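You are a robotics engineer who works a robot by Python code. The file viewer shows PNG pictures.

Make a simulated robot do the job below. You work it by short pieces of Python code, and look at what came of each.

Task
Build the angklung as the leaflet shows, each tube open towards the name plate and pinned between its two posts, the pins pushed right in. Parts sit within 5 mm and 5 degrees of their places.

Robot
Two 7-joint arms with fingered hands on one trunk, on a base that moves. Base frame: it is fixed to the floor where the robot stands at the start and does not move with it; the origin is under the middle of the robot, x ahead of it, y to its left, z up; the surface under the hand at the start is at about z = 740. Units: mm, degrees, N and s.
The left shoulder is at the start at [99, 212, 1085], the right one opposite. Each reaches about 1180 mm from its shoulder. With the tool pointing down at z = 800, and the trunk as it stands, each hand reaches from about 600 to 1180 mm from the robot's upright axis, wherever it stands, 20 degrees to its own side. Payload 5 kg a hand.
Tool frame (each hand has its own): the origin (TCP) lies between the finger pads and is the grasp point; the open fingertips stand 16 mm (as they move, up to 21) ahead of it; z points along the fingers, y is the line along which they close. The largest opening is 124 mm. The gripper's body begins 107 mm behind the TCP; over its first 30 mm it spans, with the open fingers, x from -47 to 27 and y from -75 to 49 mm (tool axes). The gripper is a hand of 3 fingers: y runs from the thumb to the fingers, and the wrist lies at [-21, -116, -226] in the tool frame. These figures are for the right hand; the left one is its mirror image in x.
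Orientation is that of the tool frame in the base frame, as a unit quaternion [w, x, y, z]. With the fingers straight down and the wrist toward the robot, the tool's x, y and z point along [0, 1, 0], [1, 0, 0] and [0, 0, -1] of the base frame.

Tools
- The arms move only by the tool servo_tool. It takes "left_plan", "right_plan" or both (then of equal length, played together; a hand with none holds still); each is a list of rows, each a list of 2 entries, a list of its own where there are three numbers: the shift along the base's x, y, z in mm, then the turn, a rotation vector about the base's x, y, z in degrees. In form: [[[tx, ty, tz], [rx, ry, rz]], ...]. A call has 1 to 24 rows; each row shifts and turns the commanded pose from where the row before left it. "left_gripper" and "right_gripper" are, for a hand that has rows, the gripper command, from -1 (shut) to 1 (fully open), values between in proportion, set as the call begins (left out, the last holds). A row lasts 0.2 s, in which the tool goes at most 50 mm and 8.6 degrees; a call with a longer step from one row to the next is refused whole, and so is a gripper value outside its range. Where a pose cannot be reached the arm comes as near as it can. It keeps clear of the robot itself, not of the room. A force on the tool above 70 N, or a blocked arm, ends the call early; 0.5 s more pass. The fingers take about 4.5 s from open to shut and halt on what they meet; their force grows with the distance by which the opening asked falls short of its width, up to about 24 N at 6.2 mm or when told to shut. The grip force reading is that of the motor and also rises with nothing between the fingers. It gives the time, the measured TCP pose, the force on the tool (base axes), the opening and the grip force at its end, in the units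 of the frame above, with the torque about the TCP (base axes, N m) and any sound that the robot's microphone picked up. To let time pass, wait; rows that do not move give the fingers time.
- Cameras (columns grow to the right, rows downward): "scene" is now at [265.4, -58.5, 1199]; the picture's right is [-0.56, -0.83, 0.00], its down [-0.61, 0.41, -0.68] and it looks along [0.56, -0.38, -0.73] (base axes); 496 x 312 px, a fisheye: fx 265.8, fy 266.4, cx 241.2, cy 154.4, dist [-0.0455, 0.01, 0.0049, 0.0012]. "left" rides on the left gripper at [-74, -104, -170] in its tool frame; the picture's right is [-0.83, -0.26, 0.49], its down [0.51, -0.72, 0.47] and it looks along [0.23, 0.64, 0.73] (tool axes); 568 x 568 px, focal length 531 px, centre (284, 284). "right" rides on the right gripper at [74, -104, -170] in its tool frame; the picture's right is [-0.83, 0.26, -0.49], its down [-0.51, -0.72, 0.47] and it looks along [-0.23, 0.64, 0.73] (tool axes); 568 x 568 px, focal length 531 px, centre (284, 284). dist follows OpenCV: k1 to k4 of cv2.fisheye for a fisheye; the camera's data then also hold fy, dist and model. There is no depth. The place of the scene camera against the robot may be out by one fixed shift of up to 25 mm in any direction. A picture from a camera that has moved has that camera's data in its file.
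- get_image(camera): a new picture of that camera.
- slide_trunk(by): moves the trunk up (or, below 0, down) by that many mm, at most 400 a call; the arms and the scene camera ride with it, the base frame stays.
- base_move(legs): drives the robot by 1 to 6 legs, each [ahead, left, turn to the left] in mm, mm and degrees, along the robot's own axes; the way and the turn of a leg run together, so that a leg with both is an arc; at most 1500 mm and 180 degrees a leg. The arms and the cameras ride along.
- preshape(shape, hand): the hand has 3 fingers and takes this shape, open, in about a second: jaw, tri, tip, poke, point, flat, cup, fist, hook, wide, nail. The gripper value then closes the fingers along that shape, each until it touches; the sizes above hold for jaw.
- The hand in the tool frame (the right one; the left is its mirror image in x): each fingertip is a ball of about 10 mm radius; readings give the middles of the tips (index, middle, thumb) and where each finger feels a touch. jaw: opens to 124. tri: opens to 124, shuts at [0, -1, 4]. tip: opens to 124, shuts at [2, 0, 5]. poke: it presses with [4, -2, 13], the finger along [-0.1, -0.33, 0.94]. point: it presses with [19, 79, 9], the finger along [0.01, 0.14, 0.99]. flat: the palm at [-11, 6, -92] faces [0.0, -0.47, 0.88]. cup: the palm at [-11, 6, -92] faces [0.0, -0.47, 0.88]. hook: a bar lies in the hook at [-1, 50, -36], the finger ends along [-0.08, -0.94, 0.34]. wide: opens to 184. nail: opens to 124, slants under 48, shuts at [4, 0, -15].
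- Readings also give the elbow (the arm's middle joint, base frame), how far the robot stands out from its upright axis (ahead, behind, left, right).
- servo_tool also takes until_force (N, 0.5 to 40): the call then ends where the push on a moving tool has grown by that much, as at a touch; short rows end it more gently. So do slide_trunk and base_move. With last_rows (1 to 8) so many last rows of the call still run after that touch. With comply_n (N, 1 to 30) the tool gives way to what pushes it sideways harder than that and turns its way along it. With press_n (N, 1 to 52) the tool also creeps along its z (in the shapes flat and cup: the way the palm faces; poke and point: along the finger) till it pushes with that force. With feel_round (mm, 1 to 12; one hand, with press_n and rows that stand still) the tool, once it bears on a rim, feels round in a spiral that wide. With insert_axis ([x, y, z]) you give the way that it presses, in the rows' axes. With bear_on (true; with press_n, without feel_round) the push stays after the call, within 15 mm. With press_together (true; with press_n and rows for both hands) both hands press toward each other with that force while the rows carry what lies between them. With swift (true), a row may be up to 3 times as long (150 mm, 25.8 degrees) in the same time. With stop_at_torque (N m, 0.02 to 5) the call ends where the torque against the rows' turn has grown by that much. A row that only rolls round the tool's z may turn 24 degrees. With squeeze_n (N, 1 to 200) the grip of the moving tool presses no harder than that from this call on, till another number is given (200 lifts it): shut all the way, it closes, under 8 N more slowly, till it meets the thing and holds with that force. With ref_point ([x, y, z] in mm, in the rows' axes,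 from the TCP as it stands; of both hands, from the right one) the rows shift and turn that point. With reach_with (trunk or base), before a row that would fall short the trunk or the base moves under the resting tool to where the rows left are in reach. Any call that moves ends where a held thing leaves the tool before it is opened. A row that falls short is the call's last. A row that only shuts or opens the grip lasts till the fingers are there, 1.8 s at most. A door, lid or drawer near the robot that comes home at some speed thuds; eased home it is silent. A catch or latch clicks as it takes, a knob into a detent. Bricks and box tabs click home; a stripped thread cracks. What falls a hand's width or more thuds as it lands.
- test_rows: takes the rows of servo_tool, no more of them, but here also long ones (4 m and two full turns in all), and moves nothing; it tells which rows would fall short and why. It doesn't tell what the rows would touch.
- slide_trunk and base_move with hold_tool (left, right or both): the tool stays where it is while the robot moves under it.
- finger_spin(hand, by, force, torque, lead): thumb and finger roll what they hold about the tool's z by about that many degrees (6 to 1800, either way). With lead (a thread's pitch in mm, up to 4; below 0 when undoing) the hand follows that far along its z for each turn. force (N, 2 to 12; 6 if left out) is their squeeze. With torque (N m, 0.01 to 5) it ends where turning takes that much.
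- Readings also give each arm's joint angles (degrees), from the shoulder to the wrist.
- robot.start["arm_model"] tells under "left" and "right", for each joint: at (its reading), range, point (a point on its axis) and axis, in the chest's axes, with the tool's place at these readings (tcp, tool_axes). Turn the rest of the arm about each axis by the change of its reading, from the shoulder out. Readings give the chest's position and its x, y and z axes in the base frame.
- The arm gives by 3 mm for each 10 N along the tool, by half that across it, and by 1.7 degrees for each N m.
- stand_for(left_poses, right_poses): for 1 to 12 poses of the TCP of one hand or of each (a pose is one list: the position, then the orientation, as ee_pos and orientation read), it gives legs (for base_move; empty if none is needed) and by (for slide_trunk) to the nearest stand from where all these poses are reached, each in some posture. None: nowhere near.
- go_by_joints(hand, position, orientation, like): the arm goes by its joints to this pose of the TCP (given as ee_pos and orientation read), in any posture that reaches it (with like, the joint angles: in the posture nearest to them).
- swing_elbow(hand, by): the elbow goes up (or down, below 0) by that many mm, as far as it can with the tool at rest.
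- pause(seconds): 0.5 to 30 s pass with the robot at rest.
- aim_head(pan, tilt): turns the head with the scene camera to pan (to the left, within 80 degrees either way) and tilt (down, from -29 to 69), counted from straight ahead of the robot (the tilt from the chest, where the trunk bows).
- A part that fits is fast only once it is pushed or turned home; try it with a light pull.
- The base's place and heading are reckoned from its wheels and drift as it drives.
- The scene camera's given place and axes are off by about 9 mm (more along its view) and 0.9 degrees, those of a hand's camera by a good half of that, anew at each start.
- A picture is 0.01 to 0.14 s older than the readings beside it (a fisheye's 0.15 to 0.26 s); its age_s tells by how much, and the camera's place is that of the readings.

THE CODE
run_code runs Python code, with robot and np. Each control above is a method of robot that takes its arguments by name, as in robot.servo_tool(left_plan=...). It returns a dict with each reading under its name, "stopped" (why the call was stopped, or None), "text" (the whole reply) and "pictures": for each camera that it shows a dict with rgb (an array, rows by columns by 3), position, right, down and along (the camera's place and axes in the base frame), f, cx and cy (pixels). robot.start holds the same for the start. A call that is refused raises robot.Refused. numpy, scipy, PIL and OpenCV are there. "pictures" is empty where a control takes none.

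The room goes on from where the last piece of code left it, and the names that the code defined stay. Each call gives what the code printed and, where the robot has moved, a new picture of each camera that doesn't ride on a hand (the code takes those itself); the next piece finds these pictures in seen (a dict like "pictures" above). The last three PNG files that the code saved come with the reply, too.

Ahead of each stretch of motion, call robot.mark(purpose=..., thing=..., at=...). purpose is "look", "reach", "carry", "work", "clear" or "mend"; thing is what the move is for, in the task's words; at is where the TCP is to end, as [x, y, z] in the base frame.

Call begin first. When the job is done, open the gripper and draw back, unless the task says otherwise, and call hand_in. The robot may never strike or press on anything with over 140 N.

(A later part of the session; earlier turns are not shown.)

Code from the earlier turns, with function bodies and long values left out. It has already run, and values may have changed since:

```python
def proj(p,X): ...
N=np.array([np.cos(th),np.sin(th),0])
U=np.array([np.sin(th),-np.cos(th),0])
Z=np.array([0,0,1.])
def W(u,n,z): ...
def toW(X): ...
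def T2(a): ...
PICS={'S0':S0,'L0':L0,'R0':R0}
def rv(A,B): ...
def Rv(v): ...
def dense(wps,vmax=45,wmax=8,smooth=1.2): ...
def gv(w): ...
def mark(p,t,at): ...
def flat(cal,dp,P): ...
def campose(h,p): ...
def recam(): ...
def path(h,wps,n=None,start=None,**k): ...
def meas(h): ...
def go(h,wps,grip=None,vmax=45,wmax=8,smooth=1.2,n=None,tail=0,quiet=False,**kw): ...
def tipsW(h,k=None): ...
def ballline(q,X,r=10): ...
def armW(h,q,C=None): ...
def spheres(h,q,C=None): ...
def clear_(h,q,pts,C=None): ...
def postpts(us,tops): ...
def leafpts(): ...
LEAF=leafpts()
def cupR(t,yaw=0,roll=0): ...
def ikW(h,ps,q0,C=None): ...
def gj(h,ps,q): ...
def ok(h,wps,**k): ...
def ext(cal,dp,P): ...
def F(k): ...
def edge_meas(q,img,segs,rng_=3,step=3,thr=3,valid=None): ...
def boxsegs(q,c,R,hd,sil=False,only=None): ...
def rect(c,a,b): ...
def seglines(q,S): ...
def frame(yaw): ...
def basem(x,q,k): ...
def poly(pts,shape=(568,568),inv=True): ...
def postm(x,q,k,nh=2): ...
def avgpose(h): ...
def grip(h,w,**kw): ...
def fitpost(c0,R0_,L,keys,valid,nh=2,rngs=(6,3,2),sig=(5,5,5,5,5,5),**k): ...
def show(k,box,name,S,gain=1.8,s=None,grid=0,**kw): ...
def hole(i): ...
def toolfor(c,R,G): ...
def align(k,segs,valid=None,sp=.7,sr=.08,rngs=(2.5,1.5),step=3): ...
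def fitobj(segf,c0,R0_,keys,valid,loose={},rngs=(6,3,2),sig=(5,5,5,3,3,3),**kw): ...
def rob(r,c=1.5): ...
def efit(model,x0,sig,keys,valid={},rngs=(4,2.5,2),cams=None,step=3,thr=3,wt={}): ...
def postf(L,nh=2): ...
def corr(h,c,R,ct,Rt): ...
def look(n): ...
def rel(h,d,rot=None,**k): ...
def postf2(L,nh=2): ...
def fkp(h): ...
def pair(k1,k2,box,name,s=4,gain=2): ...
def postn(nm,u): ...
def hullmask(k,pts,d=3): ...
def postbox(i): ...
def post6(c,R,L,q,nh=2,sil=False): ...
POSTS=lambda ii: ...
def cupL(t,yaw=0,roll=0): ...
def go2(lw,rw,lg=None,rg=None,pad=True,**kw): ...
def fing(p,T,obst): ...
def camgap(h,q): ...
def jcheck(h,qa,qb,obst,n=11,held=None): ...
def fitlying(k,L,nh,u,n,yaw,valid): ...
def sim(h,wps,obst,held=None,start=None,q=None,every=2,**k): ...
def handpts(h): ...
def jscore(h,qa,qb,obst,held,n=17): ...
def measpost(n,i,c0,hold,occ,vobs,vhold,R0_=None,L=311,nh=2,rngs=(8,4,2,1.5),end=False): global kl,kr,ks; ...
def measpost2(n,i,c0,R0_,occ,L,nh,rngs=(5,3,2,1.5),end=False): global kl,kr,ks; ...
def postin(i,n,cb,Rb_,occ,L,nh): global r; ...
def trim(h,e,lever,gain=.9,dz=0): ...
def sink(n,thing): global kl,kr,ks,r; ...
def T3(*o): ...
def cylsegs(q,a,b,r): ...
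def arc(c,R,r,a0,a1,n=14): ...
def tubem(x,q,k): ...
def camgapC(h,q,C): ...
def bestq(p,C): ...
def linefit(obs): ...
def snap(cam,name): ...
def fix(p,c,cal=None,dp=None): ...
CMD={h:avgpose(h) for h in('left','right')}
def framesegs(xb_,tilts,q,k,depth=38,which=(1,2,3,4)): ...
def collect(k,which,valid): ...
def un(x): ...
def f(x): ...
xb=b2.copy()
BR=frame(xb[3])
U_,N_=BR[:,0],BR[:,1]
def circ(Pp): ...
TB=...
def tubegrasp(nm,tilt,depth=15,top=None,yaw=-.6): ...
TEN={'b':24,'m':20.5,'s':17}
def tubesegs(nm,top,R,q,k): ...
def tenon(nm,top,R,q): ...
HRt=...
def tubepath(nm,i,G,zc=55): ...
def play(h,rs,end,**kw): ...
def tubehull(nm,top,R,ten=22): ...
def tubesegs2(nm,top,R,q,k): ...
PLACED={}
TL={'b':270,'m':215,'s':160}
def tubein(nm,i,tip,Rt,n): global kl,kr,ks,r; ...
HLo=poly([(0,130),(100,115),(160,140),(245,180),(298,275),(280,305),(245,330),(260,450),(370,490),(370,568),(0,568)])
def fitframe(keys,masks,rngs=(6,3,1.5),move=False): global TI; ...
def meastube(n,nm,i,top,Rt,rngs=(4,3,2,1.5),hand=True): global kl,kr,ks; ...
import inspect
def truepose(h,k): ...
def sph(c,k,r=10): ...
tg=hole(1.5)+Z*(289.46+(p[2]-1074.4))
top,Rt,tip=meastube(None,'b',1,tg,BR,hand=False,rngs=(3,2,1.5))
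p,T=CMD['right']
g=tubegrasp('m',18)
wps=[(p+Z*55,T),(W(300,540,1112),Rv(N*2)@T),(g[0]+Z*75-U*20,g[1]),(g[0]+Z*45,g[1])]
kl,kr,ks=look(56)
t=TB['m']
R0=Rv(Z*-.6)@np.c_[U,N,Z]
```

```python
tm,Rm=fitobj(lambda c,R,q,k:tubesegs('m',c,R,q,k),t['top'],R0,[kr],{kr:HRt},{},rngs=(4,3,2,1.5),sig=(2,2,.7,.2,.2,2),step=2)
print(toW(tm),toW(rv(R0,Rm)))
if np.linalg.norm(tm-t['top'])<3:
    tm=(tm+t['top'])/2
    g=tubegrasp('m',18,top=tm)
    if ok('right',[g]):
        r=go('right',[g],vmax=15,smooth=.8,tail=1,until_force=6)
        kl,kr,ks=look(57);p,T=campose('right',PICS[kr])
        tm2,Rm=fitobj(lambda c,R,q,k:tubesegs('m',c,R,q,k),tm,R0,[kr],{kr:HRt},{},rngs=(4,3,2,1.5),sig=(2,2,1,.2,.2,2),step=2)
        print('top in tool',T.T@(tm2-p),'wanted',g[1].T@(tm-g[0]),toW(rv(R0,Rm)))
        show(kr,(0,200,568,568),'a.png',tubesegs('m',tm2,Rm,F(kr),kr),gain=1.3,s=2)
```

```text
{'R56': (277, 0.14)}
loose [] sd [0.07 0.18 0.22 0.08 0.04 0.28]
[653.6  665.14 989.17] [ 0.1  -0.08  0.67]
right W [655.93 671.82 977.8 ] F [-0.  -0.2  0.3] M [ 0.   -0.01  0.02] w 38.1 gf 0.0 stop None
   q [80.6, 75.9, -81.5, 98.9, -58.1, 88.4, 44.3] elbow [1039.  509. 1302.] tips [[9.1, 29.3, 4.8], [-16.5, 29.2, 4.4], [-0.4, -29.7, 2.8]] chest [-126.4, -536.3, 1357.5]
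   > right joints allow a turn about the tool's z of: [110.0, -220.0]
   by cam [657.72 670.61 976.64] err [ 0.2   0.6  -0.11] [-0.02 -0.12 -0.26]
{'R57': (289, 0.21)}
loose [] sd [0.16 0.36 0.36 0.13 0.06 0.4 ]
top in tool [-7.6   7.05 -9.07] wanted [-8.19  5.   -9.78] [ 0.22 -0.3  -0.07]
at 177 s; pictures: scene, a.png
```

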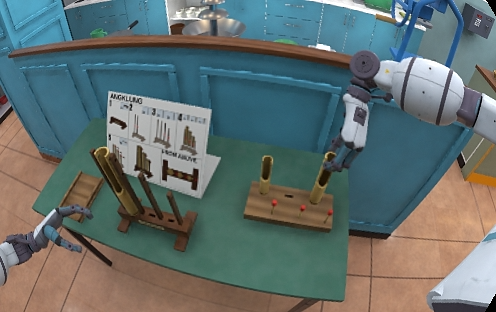

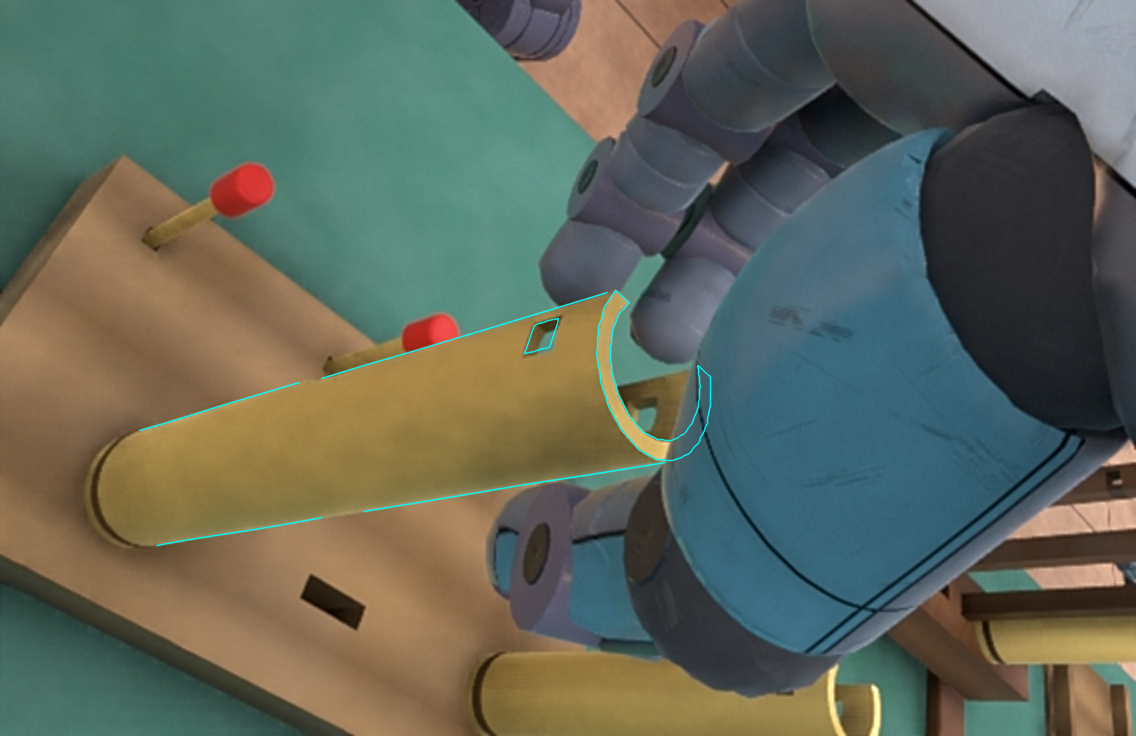

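```python
r=rel('right',-N*1.4,grip=gv(29),vmax=1,smooth=0,tail=1)
r=grip('right',0,squeeze_n=20)
kl,kr,ks=look(58);p,T=campose('right',PICS[kr])
tm2,Rm=fitobj(lambda c,R,q,k:tubesegs('m',c,R,q,k),tm2,R0,[kr],{kr:HRt},{},rngs=(4,3,2,1.5),sig=(2,2,1,.5,.5,3),step=2)
print('top in tool',T.T@(tm2-p),toW(rv(R0,Rm)))
show(kr,(0,200,568,568),'a.png',tubesegs('m',tm2,Rm,F(kr),kr),gain=1.3,s=2)
```

```text
right W [656.7  669.13 976.9 ] F [-0.5  0.9  0.3] M [ 0.05  0.   -0.01] w 29.7 gf 0.0 stop None
   q [80.5, 76.0, -81.5, 99.3, -58.2, 88.2, 44.5] elbow [1037.  509. 1298.] tips [[9.2, 24.1, 4.7], [-14.5, 24.1, 4.5], [0.1, -24.9, 3.0]] chest [-126.7, -536.3, 1357.5]
   > right joints allow a turn about the tool's z of: [110.0, -220.0]
   by cam [657.95 669.13 977.25] err [0.44 0.51 0.5 ] [ 0.01 -0.13 -0.2 ]
right W [656.7  669.13 976.8 ] F [ 0.2 -0.   0.2] M [-0.02 -0.03  0.  ] w 19.5 gf 19.9 stop None
   q [80.5, 76.0, -81.5, 99.3, -58.1, 88.2, 44.4] elbow [1037.  509. 1298.] tips [[8.2, 17.9, 4.3], [-15.4, 19.2, 5.1], [0.7, -21.4, 2.7]] chest [-126.6, -536.3, 1357.5]
   > left_mean force: [-0.09, 0.07, -0.33]
   > right_mean force: [0.04, 0.15, 0.23]
   > right_touch: [[10.2, 11.8, 4.0], [-16.6, 13.2, 5.4], [-1.2, -12.8, 4.1]]
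   > right joints allow a turn about the tool's z of: [110.0, -220.0]
{'R58': (277, 0.16)}
loose [] sd [0.17 0.39 0.4  0.16 0.06 0.37]
top in tool [ -6.65   4.14 -10.02] [-0.03 -0.35  4.16]
at 180 s; pictures: scene, a.png
```

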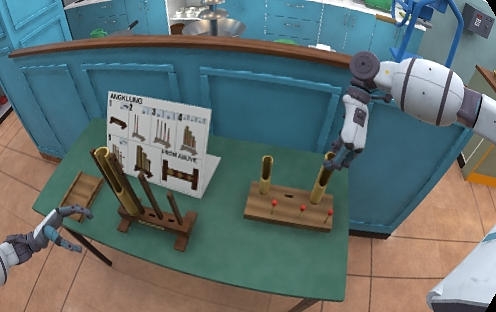

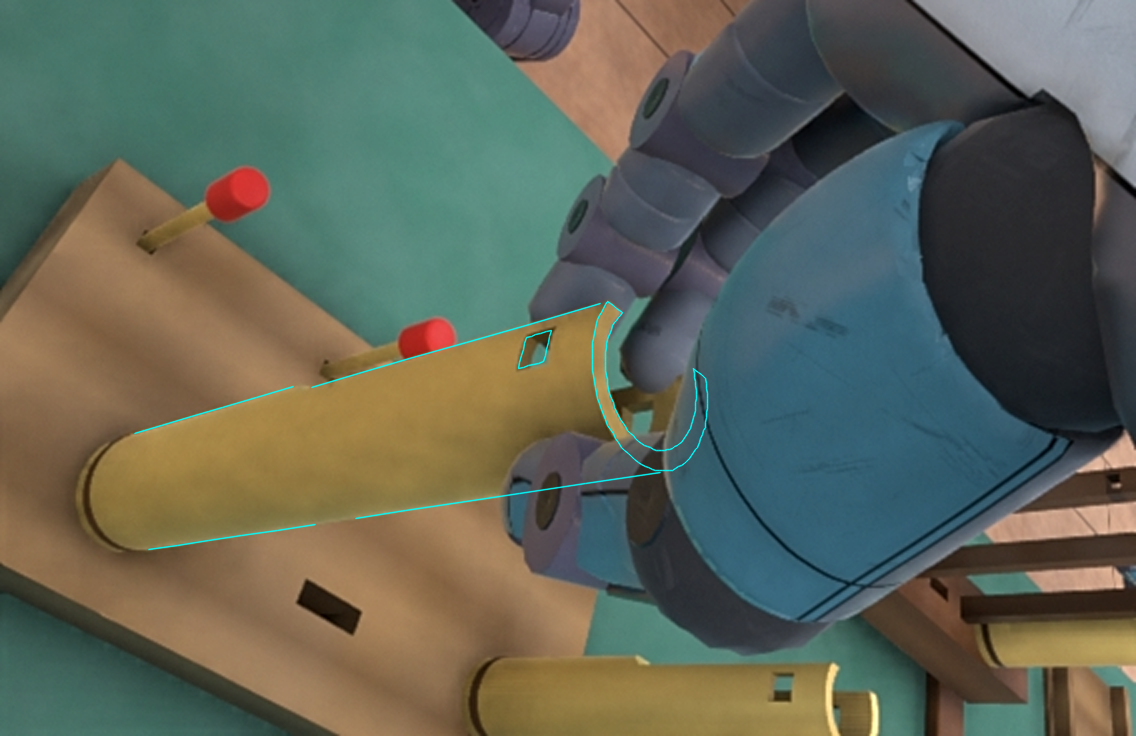

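```python
G=(T.T@(tm2-p),T.T@Rm)
f_,h_,pt=tubepath('m',2,G)
p0,T0=CMD['right']
w2=[(p0+Z*8,T0),(p0+Z*75,T0),f_(610,615,95),f_(480,570,98),f_(320,556,75),f_(h_[0]+8,548,32),f_(h_[0],530,28)]
if ok('right',w2):
    mark('carry','medium tube',f_(h_[0],h_[1],0)[0])
    r=go('right',[(p0+Z*30,T0)],vmax=10,smooth=.5,until_force=10)
    if not r['stopped']:
        r=go('right',w2[1:],vmax=36,tail=1)
kl,kr,ks=look(59);p,T=campose('right',PICS[kr])
top,Rt,tip=meastube(None,'m',2,p+T@G[0],T@G[1])
```

```text
right W [ 656.25  668.9  1008.3 ] F [ 0.1  0.  -0.7] M [ 0.    0.   -0.01] w 19.2 gf 20.3 stop None
   q [82.0, 76.8, -79.9, 100.5, -57.2, 90.4, 46.4] elbow [1042.  503. 1303.] tips [[7.2, 17.2, 3.9], [-15.0, 19.9, 4.8], [0.7, -21.4, 2.7]] chest [-126.5, -536.3, 1357.5]
   > right_touch: [[10.7, 10.6, 3.0], [-14.2, 13.1, 4.7], [-2.1, -12.4, 3.9]]
   > right joints allow a turn about the tool's z of: [110.0, -220.0]
   by cam [ 656.84  668.7  1006.5 ] err [-0.67  0.09 -0.25] [-0.02 -0.05 -0.17]
right W [ 164.51  537.88 1024.9 ] F [-0.1 -0.1 -0.6] M [ 0.01 -0.04  0.  ] w 19.2 gf 20.2 stop None
   q [89.3, 28.3, -82.3, 88.6, -65.1, 72.4, 83.4] elbow [ 669.  619. 1246.] tips [[7.2, 17.2, 3.9], [-15.0, 19.9, 4.8], [-0.5, -21.2, 3.3]] chest [-126.5, -537.0, 1357.1]
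   > right_touch: [[10.2, 11.0, 4.0], [-16.6, 13.7, 6.3], [-1.9, -12.4, 3.6]]
   > right joints allow a turn about the tool's z of: [70.0, -340.0]
   by cam [ 165.92  536.57 1025.99] err [-1.56  2.74 -0.1 ] [-0.14  0.32  0.21]
{'L59': (485, 0.1), 'R59': (342, 0.11)}
L59 [ 0.9  -0.7  -0.86 -0.01 -0.07 -0.07]
R59 [ 0.92  0.53 -1.77  0.08  0.01 -0.04]
post tilts [0.1  0.03 0.12 0.09 0.   0.08 0.06 0.08] base shift [ 0. -0.  0.]
{'R59': (287, 0.1), 'L59': (0, None)}
loose [] sd [0.13 0.43 0.42 0.18 0.06 0.41]
top [ -2.26  47.49 242.03] tip [ 3.4  48.06  7.1 ] tilt [ 0.12 -1.38  1.9 ]
at 186 s; pictures: scene, a.png, b.png
```

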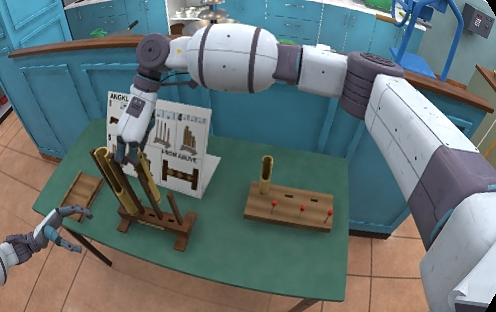

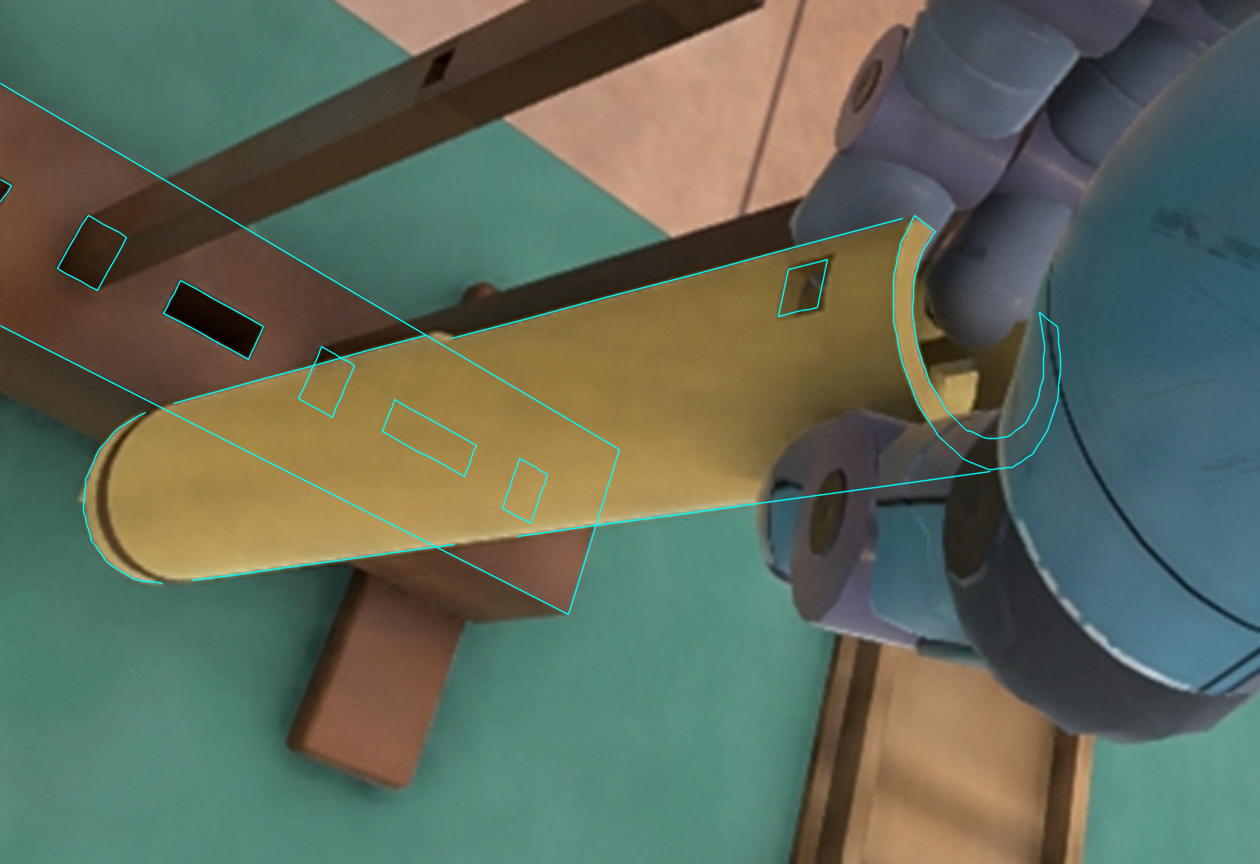

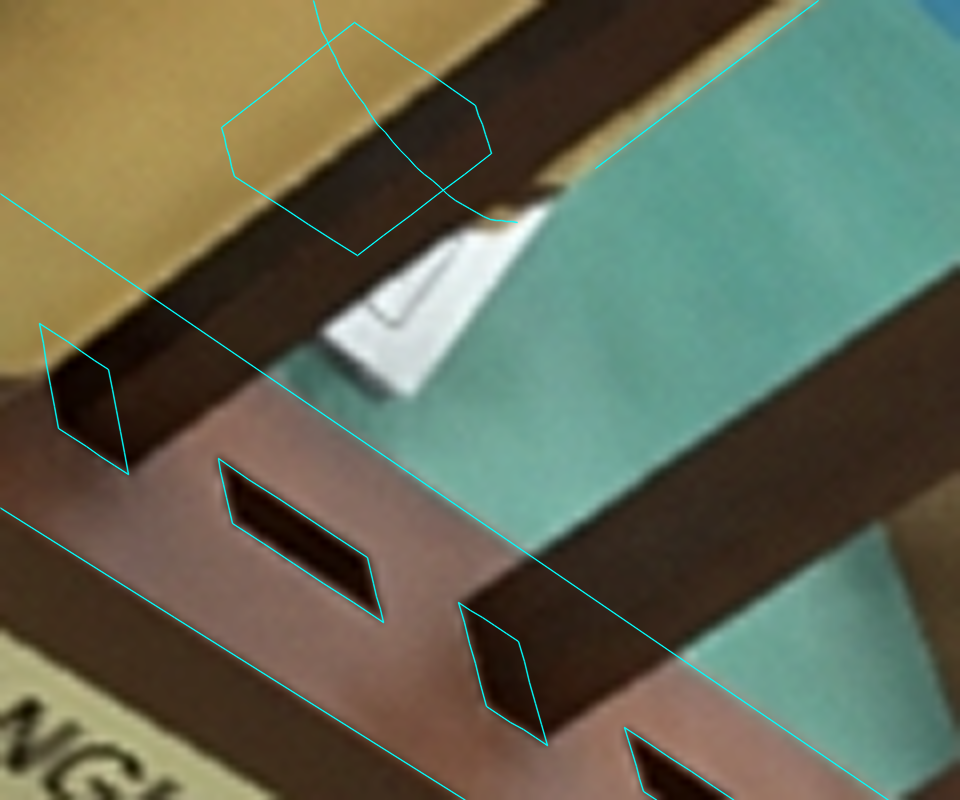

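```python
pT=truepose('right',kr);G=(pT[1].T@(top-pT[0]),pT[1].T@Rt)
print('true-cmd',toW(pT[0]-CMD['right'][0]),toW(rv(CMD['right'][1],pT[1])))
a=corr('right',tip,Rt,hole(2.5)+Z*3.5+N*1.8,BR)
if ok('right',[a]):
    p0,T0=CMD['right'];am=corr('right',tip,Rt,hole(2.5)+Z*7+N*32,BR)
    r=go('right',[am,a],vmax=5,smooth=.6,until_force=4,tail=1)
top,Rt,tip=meastube(60,'m',2,hole(2.5)+Z*238.5,BR,hand=False,rngs=(3,2,1.5))
```

```text
true-cmd [-2.56  3.49 -1.65] [-0.17  0.39  0.18]
right W [ 168.38  488.85 1023.1 ] F [-0.9  0.9 -0.6] M [-0.01 -0.   -0.02] w 19.6 gf 20.1 stop None
   q [88.3, 29.7, -83.0, 96.3, -68.0, 66.7, 89.8] elbow [ 681.  619. 1243.] tips [[7.2, 17.2, 3.9], [-15.0, 19.9, 4.8], [-0.5, -21.2, 3.3]] chest [-126.8, -536.8, 1357.1]
   > right_touch: [[10.7, 10.9, 3.3], [-16.7, 13.4, 5.2], [-1.6, -13.6, 4.0]]
   > right joints allow a turn about the tool's z of: [60.0, -350.0]
   by cam [ 167.97  488.8  1021.74] err [-1.5   0.86 -0.69] [-0.14  0.3   0.18]
{'L60': (464, 0.12), 'R60': (176, 0.1)}
L60 [ 1.18 -0.67 -0.77 -0.01 -0.03 -0.08]
R60 [ 0.84  0.91  0.05  0.05 -0.02  0.01]
post tilts [-0.    0.08  0.06  0.03  0.    0.04  0.11 -0.03] base shift [ 0. -0.  0.]
{'R60': (178, 0.15), 'L60': (111, 0.11)}
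loose [] sd [0.05 0.12 0.11 0.09 0.03 0.23]
top [  2.11   1.03 241.97] tip [-4.21 -2.29  7.08] tilt [-0.78  1.56  2.52]
at 188 s; pictures: scene, a.png, b.png
```

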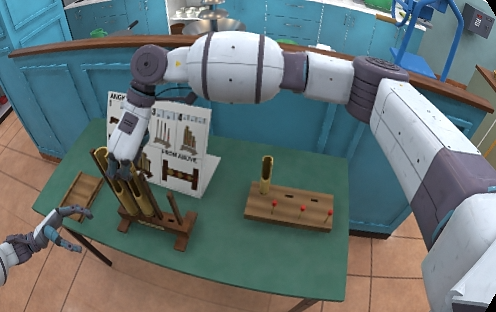

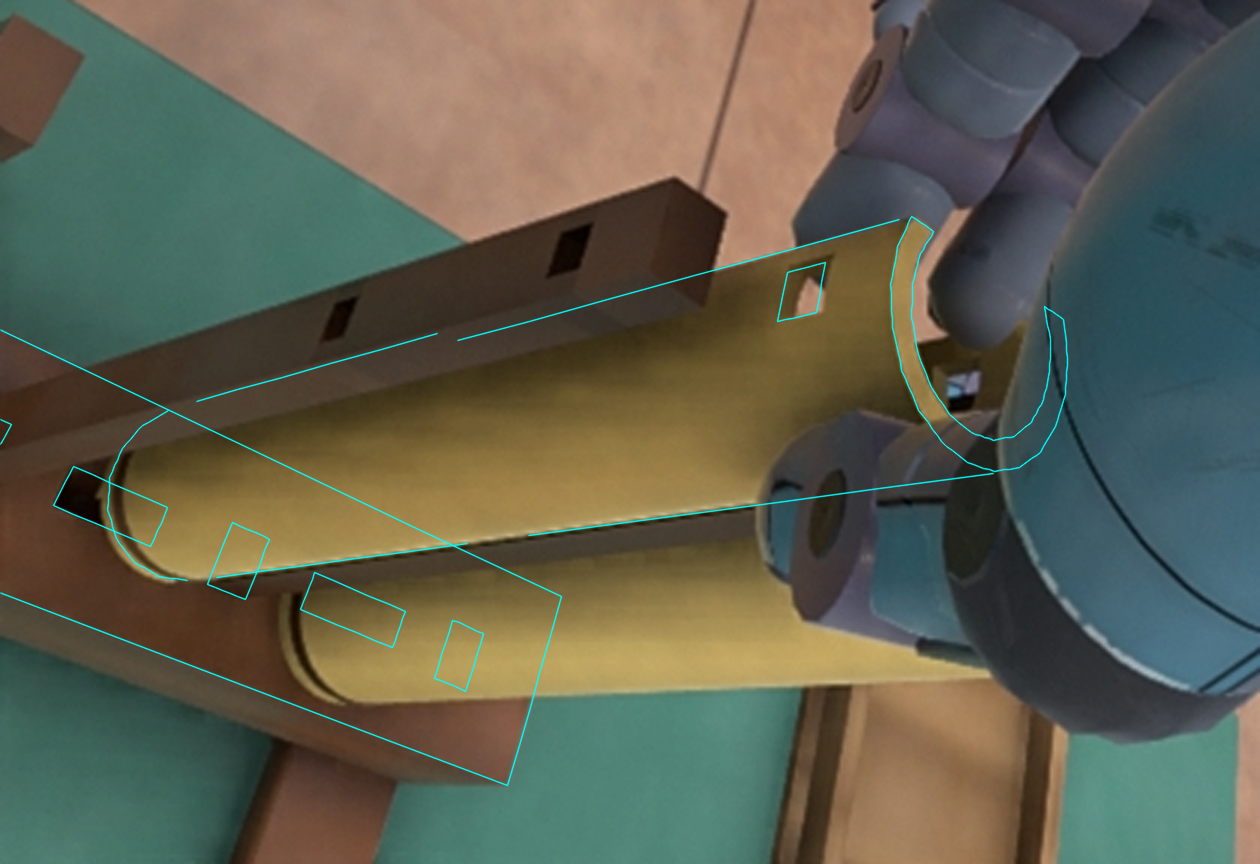

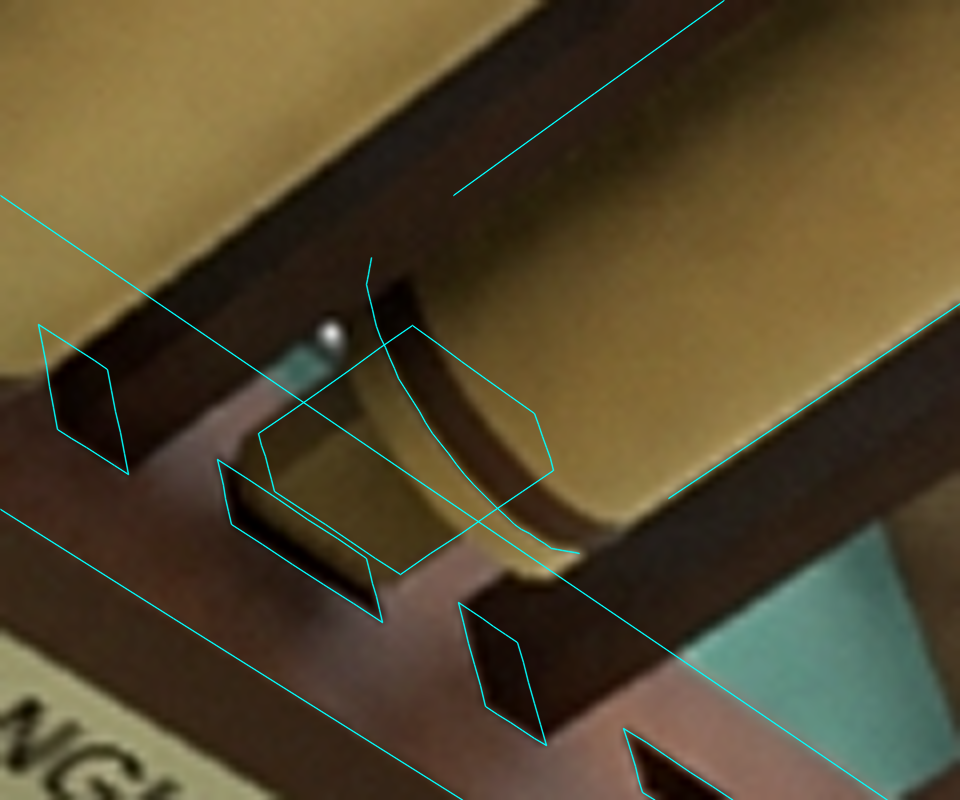

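```python
def mt(n,nm,i):
    global kl,kr,ks
    if n is not None: kl,kr,ks=look(n)
    p,T=campose('right',PICS[kr])
    return meastube(None,nm,i,p+T@G[0],T@G[1],rngs=(2,1.5,1.5))
top,Rt,tip=mt(None,'m',2)
```

```text
{'L60': (467, 0.12), 'R60': (168, 0.11)}
L60 [ 1.19 -0.67 -0.72 -0.   -0.02 -0.08]
R60 [ 0.88  0.95  0.07  0.05 -0.01  0.02]
post tilts [-0.    0.07  0.04  0.04  0.    0.03  0.11 -0.04] base shift [ 0. -0.  0.]
{'R60': (176, 0.15), 'L60': (111, 0.11)}
loose [] sd [0.05 0.12 0.11 0.09 0.03 0.23]
top [  2.08   1.04 241.98] tip [-4.21 -2.29  7.09] tilt [-0.78  1.55  2.56]
at 188 s; pictures: a.png, b.png
```

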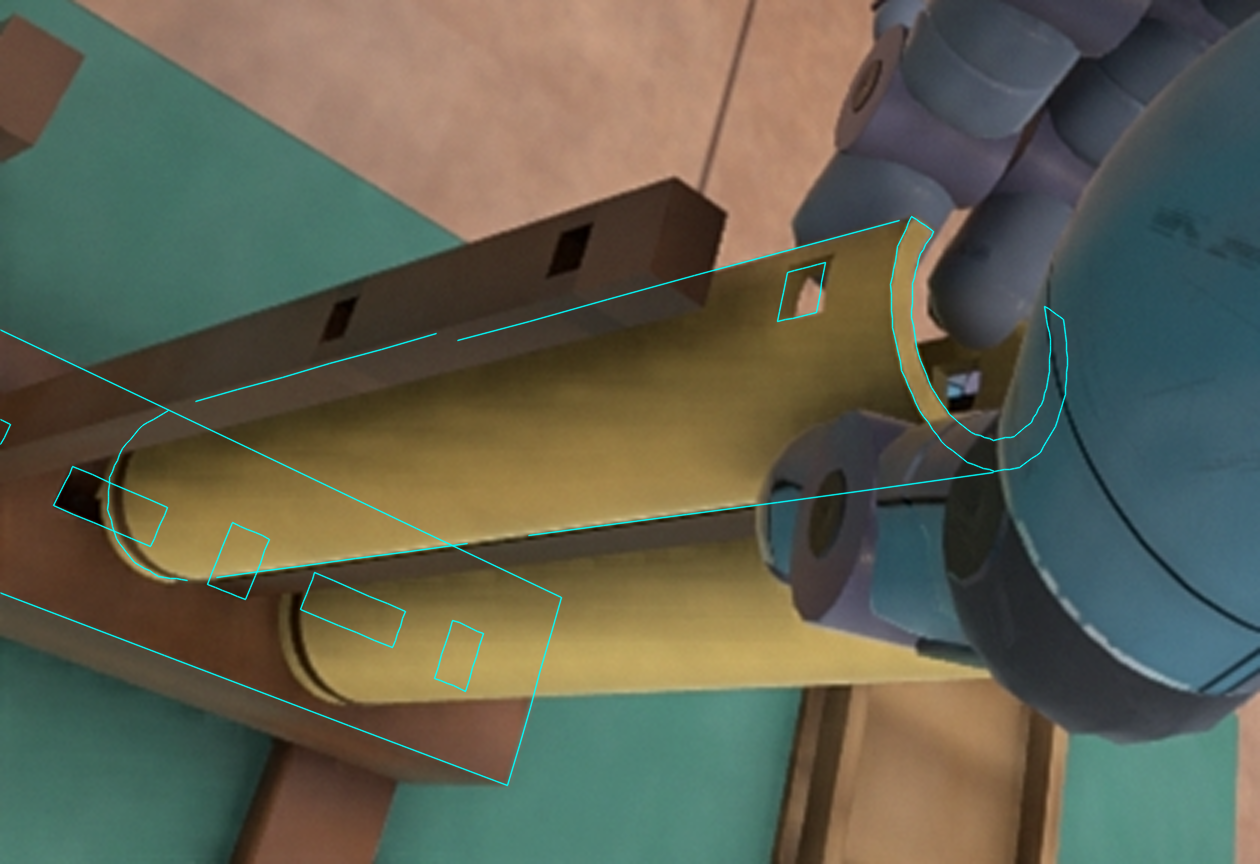

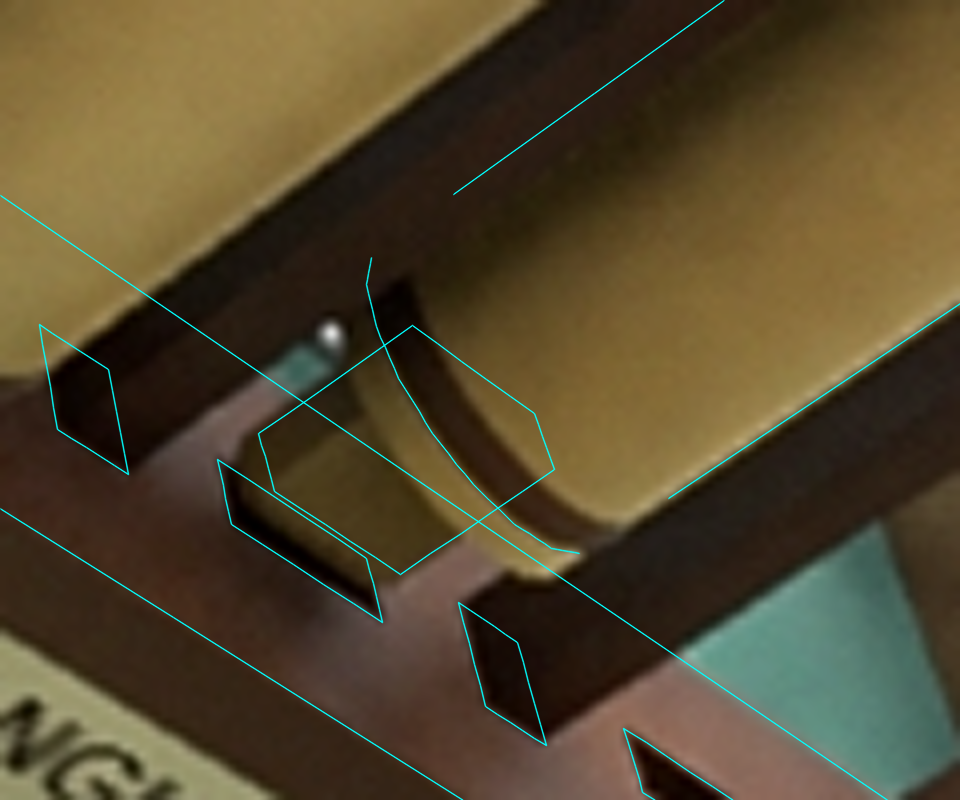

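```python
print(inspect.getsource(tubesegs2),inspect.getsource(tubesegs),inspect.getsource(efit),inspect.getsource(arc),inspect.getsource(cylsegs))
p,T=truepose('right',kr);top0,Rt0=p+T@G[0],T@G[1]
tip0=top0-Rt0[:,2]*235
print(toW(top0-hole(2.5)),toW(tip0-hole(2.5)),toW(rv(BR,Rt0)))
c=proj(F(kl),hole(2.5)+Z*25)[0].astype(int)
show(kl,(c[0]-60,c[1]-50,c[0]+60,c[1]+50),'b.png',tubesegs2('m',top0,Rt0,F(kl),kl)+boxsegs(F(kl),tip0+Rt0[:,2]*10,Rt0,[TEN['m']/2,3.8,10],sil=True)+basem(xb,0,0),gain=1.8,s=8)
```

```text
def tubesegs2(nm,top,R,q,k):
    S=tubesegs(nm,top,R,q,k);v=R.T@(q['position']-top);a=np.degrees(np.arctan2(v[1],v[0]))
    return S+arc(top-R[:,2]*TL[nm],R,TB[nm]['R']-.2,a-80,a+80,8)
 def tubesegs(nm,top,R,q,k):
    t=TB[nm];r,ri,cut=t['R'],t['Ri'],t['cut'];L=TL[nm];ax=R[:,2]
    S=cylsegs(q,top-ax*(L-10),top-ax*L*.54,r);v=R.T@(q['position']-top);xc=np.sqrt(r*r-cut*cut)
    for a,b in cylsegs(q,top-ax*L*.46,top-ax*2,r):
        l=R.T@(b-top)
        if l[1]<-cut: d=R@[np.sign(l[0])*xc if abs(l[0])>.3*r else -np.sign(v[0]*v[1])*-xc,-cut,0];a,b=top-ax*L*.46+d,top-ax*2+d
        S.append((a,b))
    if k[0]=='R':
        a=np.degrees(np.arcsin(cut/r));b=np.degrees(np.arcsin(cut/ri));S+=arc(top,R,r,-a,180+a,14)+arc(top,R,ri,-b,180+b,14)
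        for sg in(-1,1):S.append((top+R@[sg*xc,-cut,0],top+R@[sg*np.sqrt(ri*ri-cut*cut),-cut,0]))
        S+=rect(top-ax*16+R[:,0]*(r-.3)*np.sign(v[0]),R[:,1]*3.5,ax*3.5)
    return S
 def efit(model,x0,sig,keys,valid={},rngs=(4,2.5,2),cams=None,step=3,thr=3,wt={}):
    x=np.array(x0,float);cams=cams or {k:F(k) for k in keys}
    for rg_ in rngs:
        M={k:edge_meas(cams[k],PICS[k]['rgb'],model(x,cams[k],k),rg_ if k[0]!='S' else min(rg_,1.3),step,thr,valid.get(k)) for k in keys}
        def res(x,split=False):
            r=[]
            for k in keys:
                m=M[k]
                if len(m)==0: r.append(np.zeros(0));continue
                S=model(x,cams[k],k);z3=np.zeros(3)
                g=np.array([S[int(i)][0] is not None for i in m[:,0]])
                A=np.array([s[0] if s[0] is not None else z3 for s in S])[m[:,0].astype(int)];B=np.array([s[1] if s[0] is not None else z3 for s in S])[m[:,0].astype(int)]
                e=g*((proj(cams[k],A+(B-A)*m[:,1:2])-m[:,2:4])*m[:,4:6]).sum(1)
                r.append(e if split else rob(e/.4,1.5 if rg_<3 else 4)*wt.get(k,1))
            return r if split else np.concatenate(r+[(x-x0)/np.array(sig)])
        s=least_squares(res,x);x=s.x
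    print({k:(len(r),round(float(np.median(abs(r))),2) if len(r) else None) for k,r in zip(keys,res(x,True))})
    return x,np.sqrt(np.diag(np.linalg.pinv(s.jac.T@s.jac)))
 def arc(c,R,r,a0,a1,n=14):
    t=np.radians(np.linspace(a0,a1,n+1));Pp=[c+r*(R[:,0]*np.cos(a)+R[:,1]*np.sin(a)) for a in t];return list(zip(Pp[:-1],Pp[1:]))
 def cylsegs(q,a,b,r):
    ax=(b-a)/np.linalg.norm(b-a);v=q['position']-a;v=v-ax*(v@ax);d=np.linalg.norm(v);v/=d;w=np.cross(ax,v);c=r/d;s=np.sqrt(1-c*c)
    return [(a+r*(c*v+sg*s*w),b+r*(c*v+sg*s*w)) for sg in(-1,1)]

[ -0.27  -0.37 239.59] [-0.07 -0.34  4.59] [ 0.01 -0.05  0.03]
at 188 s; pictures: b.png
```

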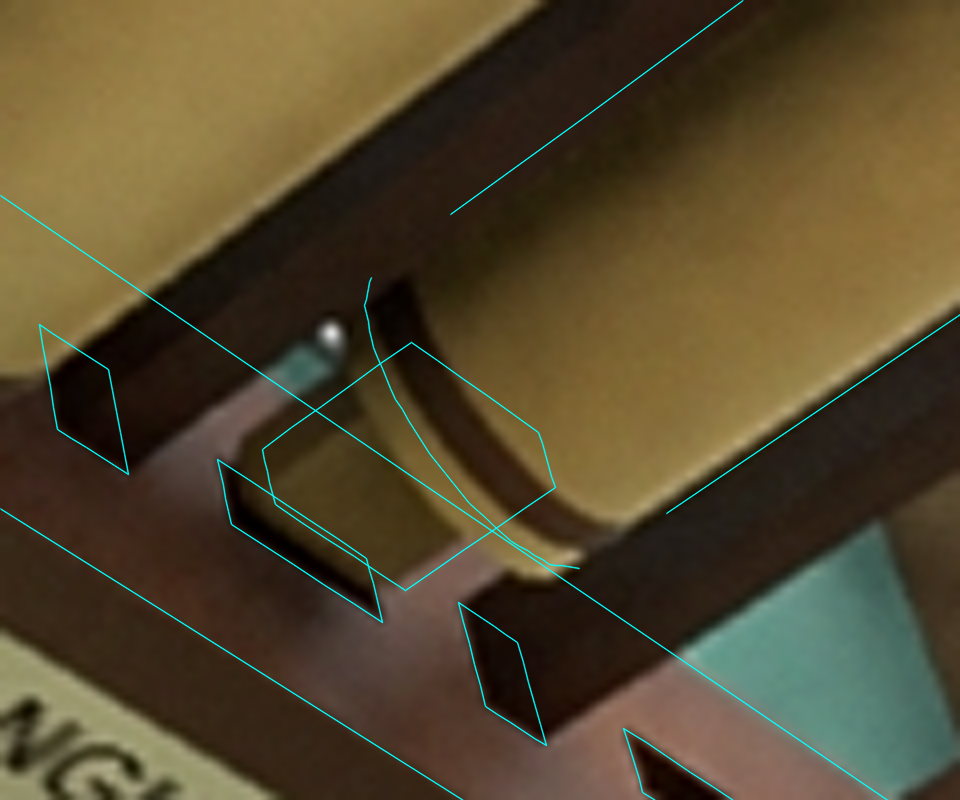

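```python
def ringsegs(nm,top,R,q,h0,h1,dr=0):
    v=R.T@(q['position']-top);a=np.degrees(np.arctan2(v[1],v[0]))
    return sum([arc(top-R[:,2]*(TL[nm]-h),R,TB[nm]['R']+dr,a-70,a+70,8) for h in(h0,h1)],[])
x,sd=efit(lambda x,q,k:ringsegs('b',*PLACED['b'],q,*x),[4,8,0],[2,2,.3],['L55'],{'L55':HLo&hullmask('L55',postbox(1),3)},rngs=(2,1.5),step=1);print(x,sd)
RING=x
def tubesegs2(nm,top,R,q,k):
    S=tubesegs(nm,top,R,q,k);v=R.T@(q['position']-top);a=np.degrees(np.arctan2(v[1],v[0]))
    return S+arc(top-R[:,2]*TL[nm],R,TB[nm]['R']-.2,a-80,a+80,8)+ringsegs(nm,top,R,q,*RING)
top,Rt,tip=meastube(None,'m',2,top0-Z*1.5,Rv(N*.5)@Rt0,hand=False,rngs=(2,1.5,1.5))
```

```text
{'L55': (68, 0.05)}
[ 4.89  9.75 -0.07] [0.14 0.14 0.21]
{'L60': (462, 0.12), 'R60': (175, 0.1)}
L60 [ 1.21 -0.68 -0.74 -0.01 -0.02 -0.08]
R60 [ 0.86  0.96  0.07  0.04 -0.01  0.01]
post tilts [-0.01  0.07  0.02  0.06  0.    0.04  0.11 -0.04] base shift [ 0. -0.  0.]
{'R60': (192, 0.13), 'L60': (137, 0.09)}
loose [] sd [0.05 0.09 0.09 0.08 0.03 0.32]
top [ -2.49  -1.41 237.35] tip [-2.29 -1.2   2.35] tilt [ 0.05 -0.05 -3.39]
at 188 s; pictures: a.png, b.png
```

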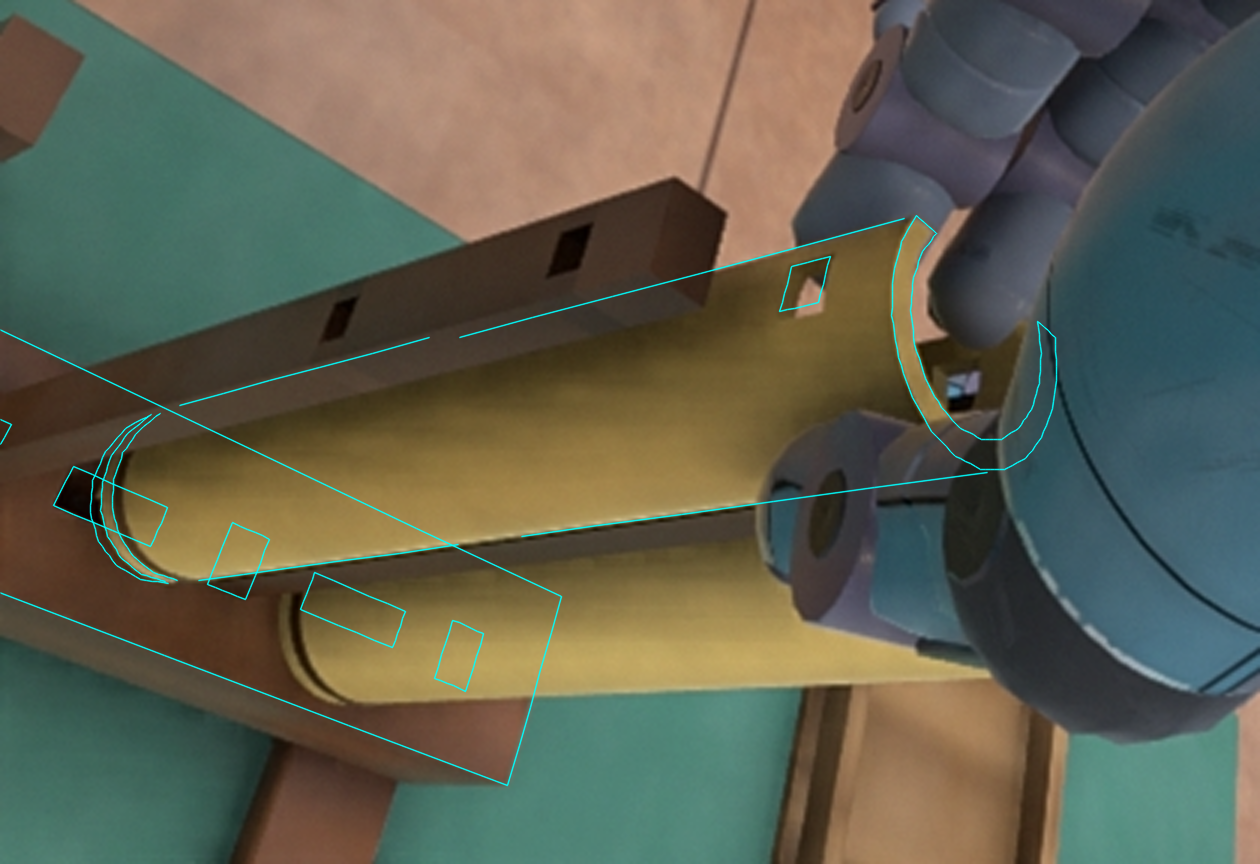

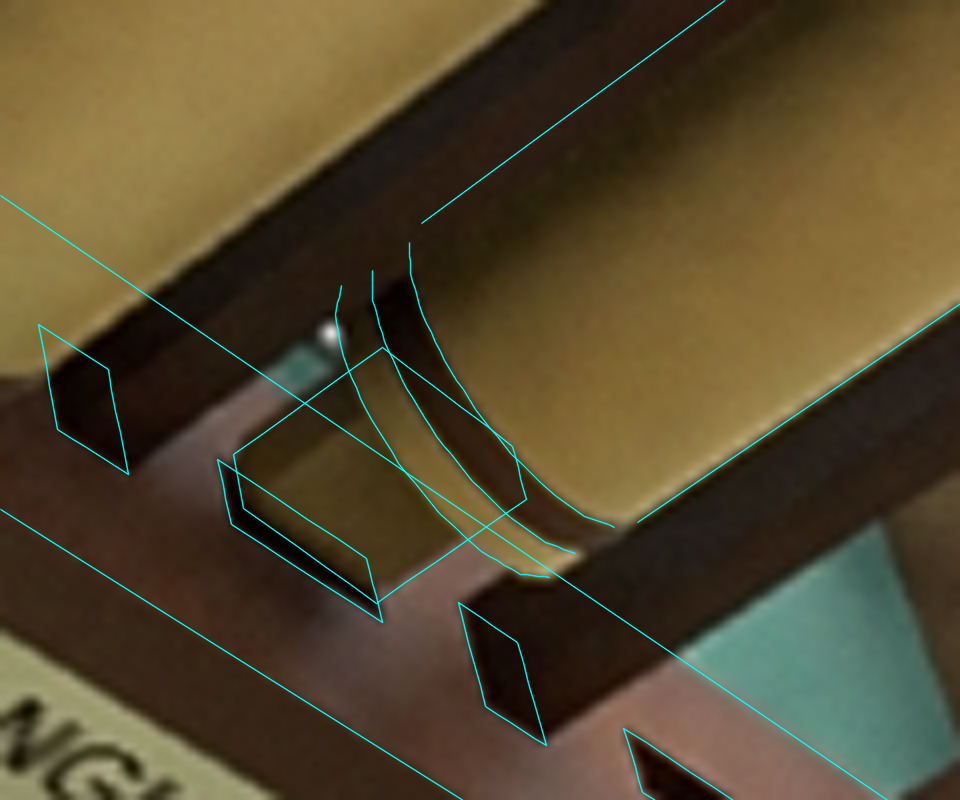

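```python
def tmasks(i,top):
    M={}
    for k,m in((kl,HLo),(kr,HRt)):
        M[k]=m.copy();cu=toW(F(k)['position'])[0]
        for j in(1,2,3,4):
            if (j<=i)==(cu<toW(top)[0]): M[k]&=hullmask(k,postbox(j),4)
        for n2,(t2,R2) in PLACED.items():
            if k==kl: M[k]&=hullmask(k,tubehull(n2,t2,R2,0),3)
    return M
def fitdims(nm,i,top,Rt,sg=(1.5,.3,.3,.5),keep=False,rngs=(1.5,1.2,1.2)):
    old=(TL[nm],dict(TB[nm]))
    def m(x,q,k):
        TL[nm]=old[0]+x[6];TB[nm].update(R=old[1]['R']+x[7],Ri=old[1]['Ri']+x[8],cut=old[1]['cut']+x[9])
        return tubesegs2(nm,top+x[:3],Rv(x[3:6])@Rt,q,k)
    x,sd=efit(m,np.zeros(10),[3,3,3,2,2,4]+list(sg),[kr,kl],tmasks(i,top),rngs=rngs,step=1.5);m(x,F(kr),kr)
    top,Rt=top+x[:3],Rv(x[3:6])@Rt;tip=top-Rt[:,2]*(TL[nm]+20)
    print('dims',TL[nm],TB[nm]['R'],TB[nm]['Ri'],TB[nm]['cut'],sd[6:]);print('top',toW(top-hole(i+.5)),'tip',toW(tip-hole(i+.5)),'tilt',toW(rv(BR,Rt)))
    show(kr,(0,280,420,568),'a.png',tubesegs2(nm,top,Rt,F(kr),kr)+basem(xb,0,0),gain=1.3,s=3)
    c=proj(F(kl),hole(i+.5)+Z*25)[0].astype(int)
    show(kl,(c[0]-60,c[1]-50,c[0]+60,c[1]+50),'b.png',tubesegs2(nm,top,Rt,F(kl),kl)+boxsegs(F(kl),tip+Rt[:,2]*10,Rt,[TEN[nm]/2,3.8,10],sil=True)+basem(xb,0,0),gain=1.8,s=8)
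    if not keep: TL[nm]=old[0];TB[nm].update(old[1])
    return top,Rt,tip
def fromends(top,tip,yaw=0):
    z=(top-tip)/np.linalg.norm(top-tip);x=Rv(Z*yaw)@U_;x=x-z*(x@z);x/=np.linalg.norm(x);return np.c_[x,np.cross(z,x),z]
tg=hole(2.5)+U*-3.9+N*-2.8+Z*3.3
top,Rt,tip=fitdims('m',2,top0,fromends(top0,tg))
```

```text
{'R60': (314, 0.11), 'L60': (175, 0.07)}
dims 215.06822754527715 18.207222833381575 14.239117956513992 7.4177662574872825 [0.52 0.03 0.06 0.11]
top [ -1.97  -1.28 238.09] tip [-4.32 -2.49  3.04] tilt [-0.31  0.57 -2.9 ]
at 188 s; pictures: a.png, b.png
```

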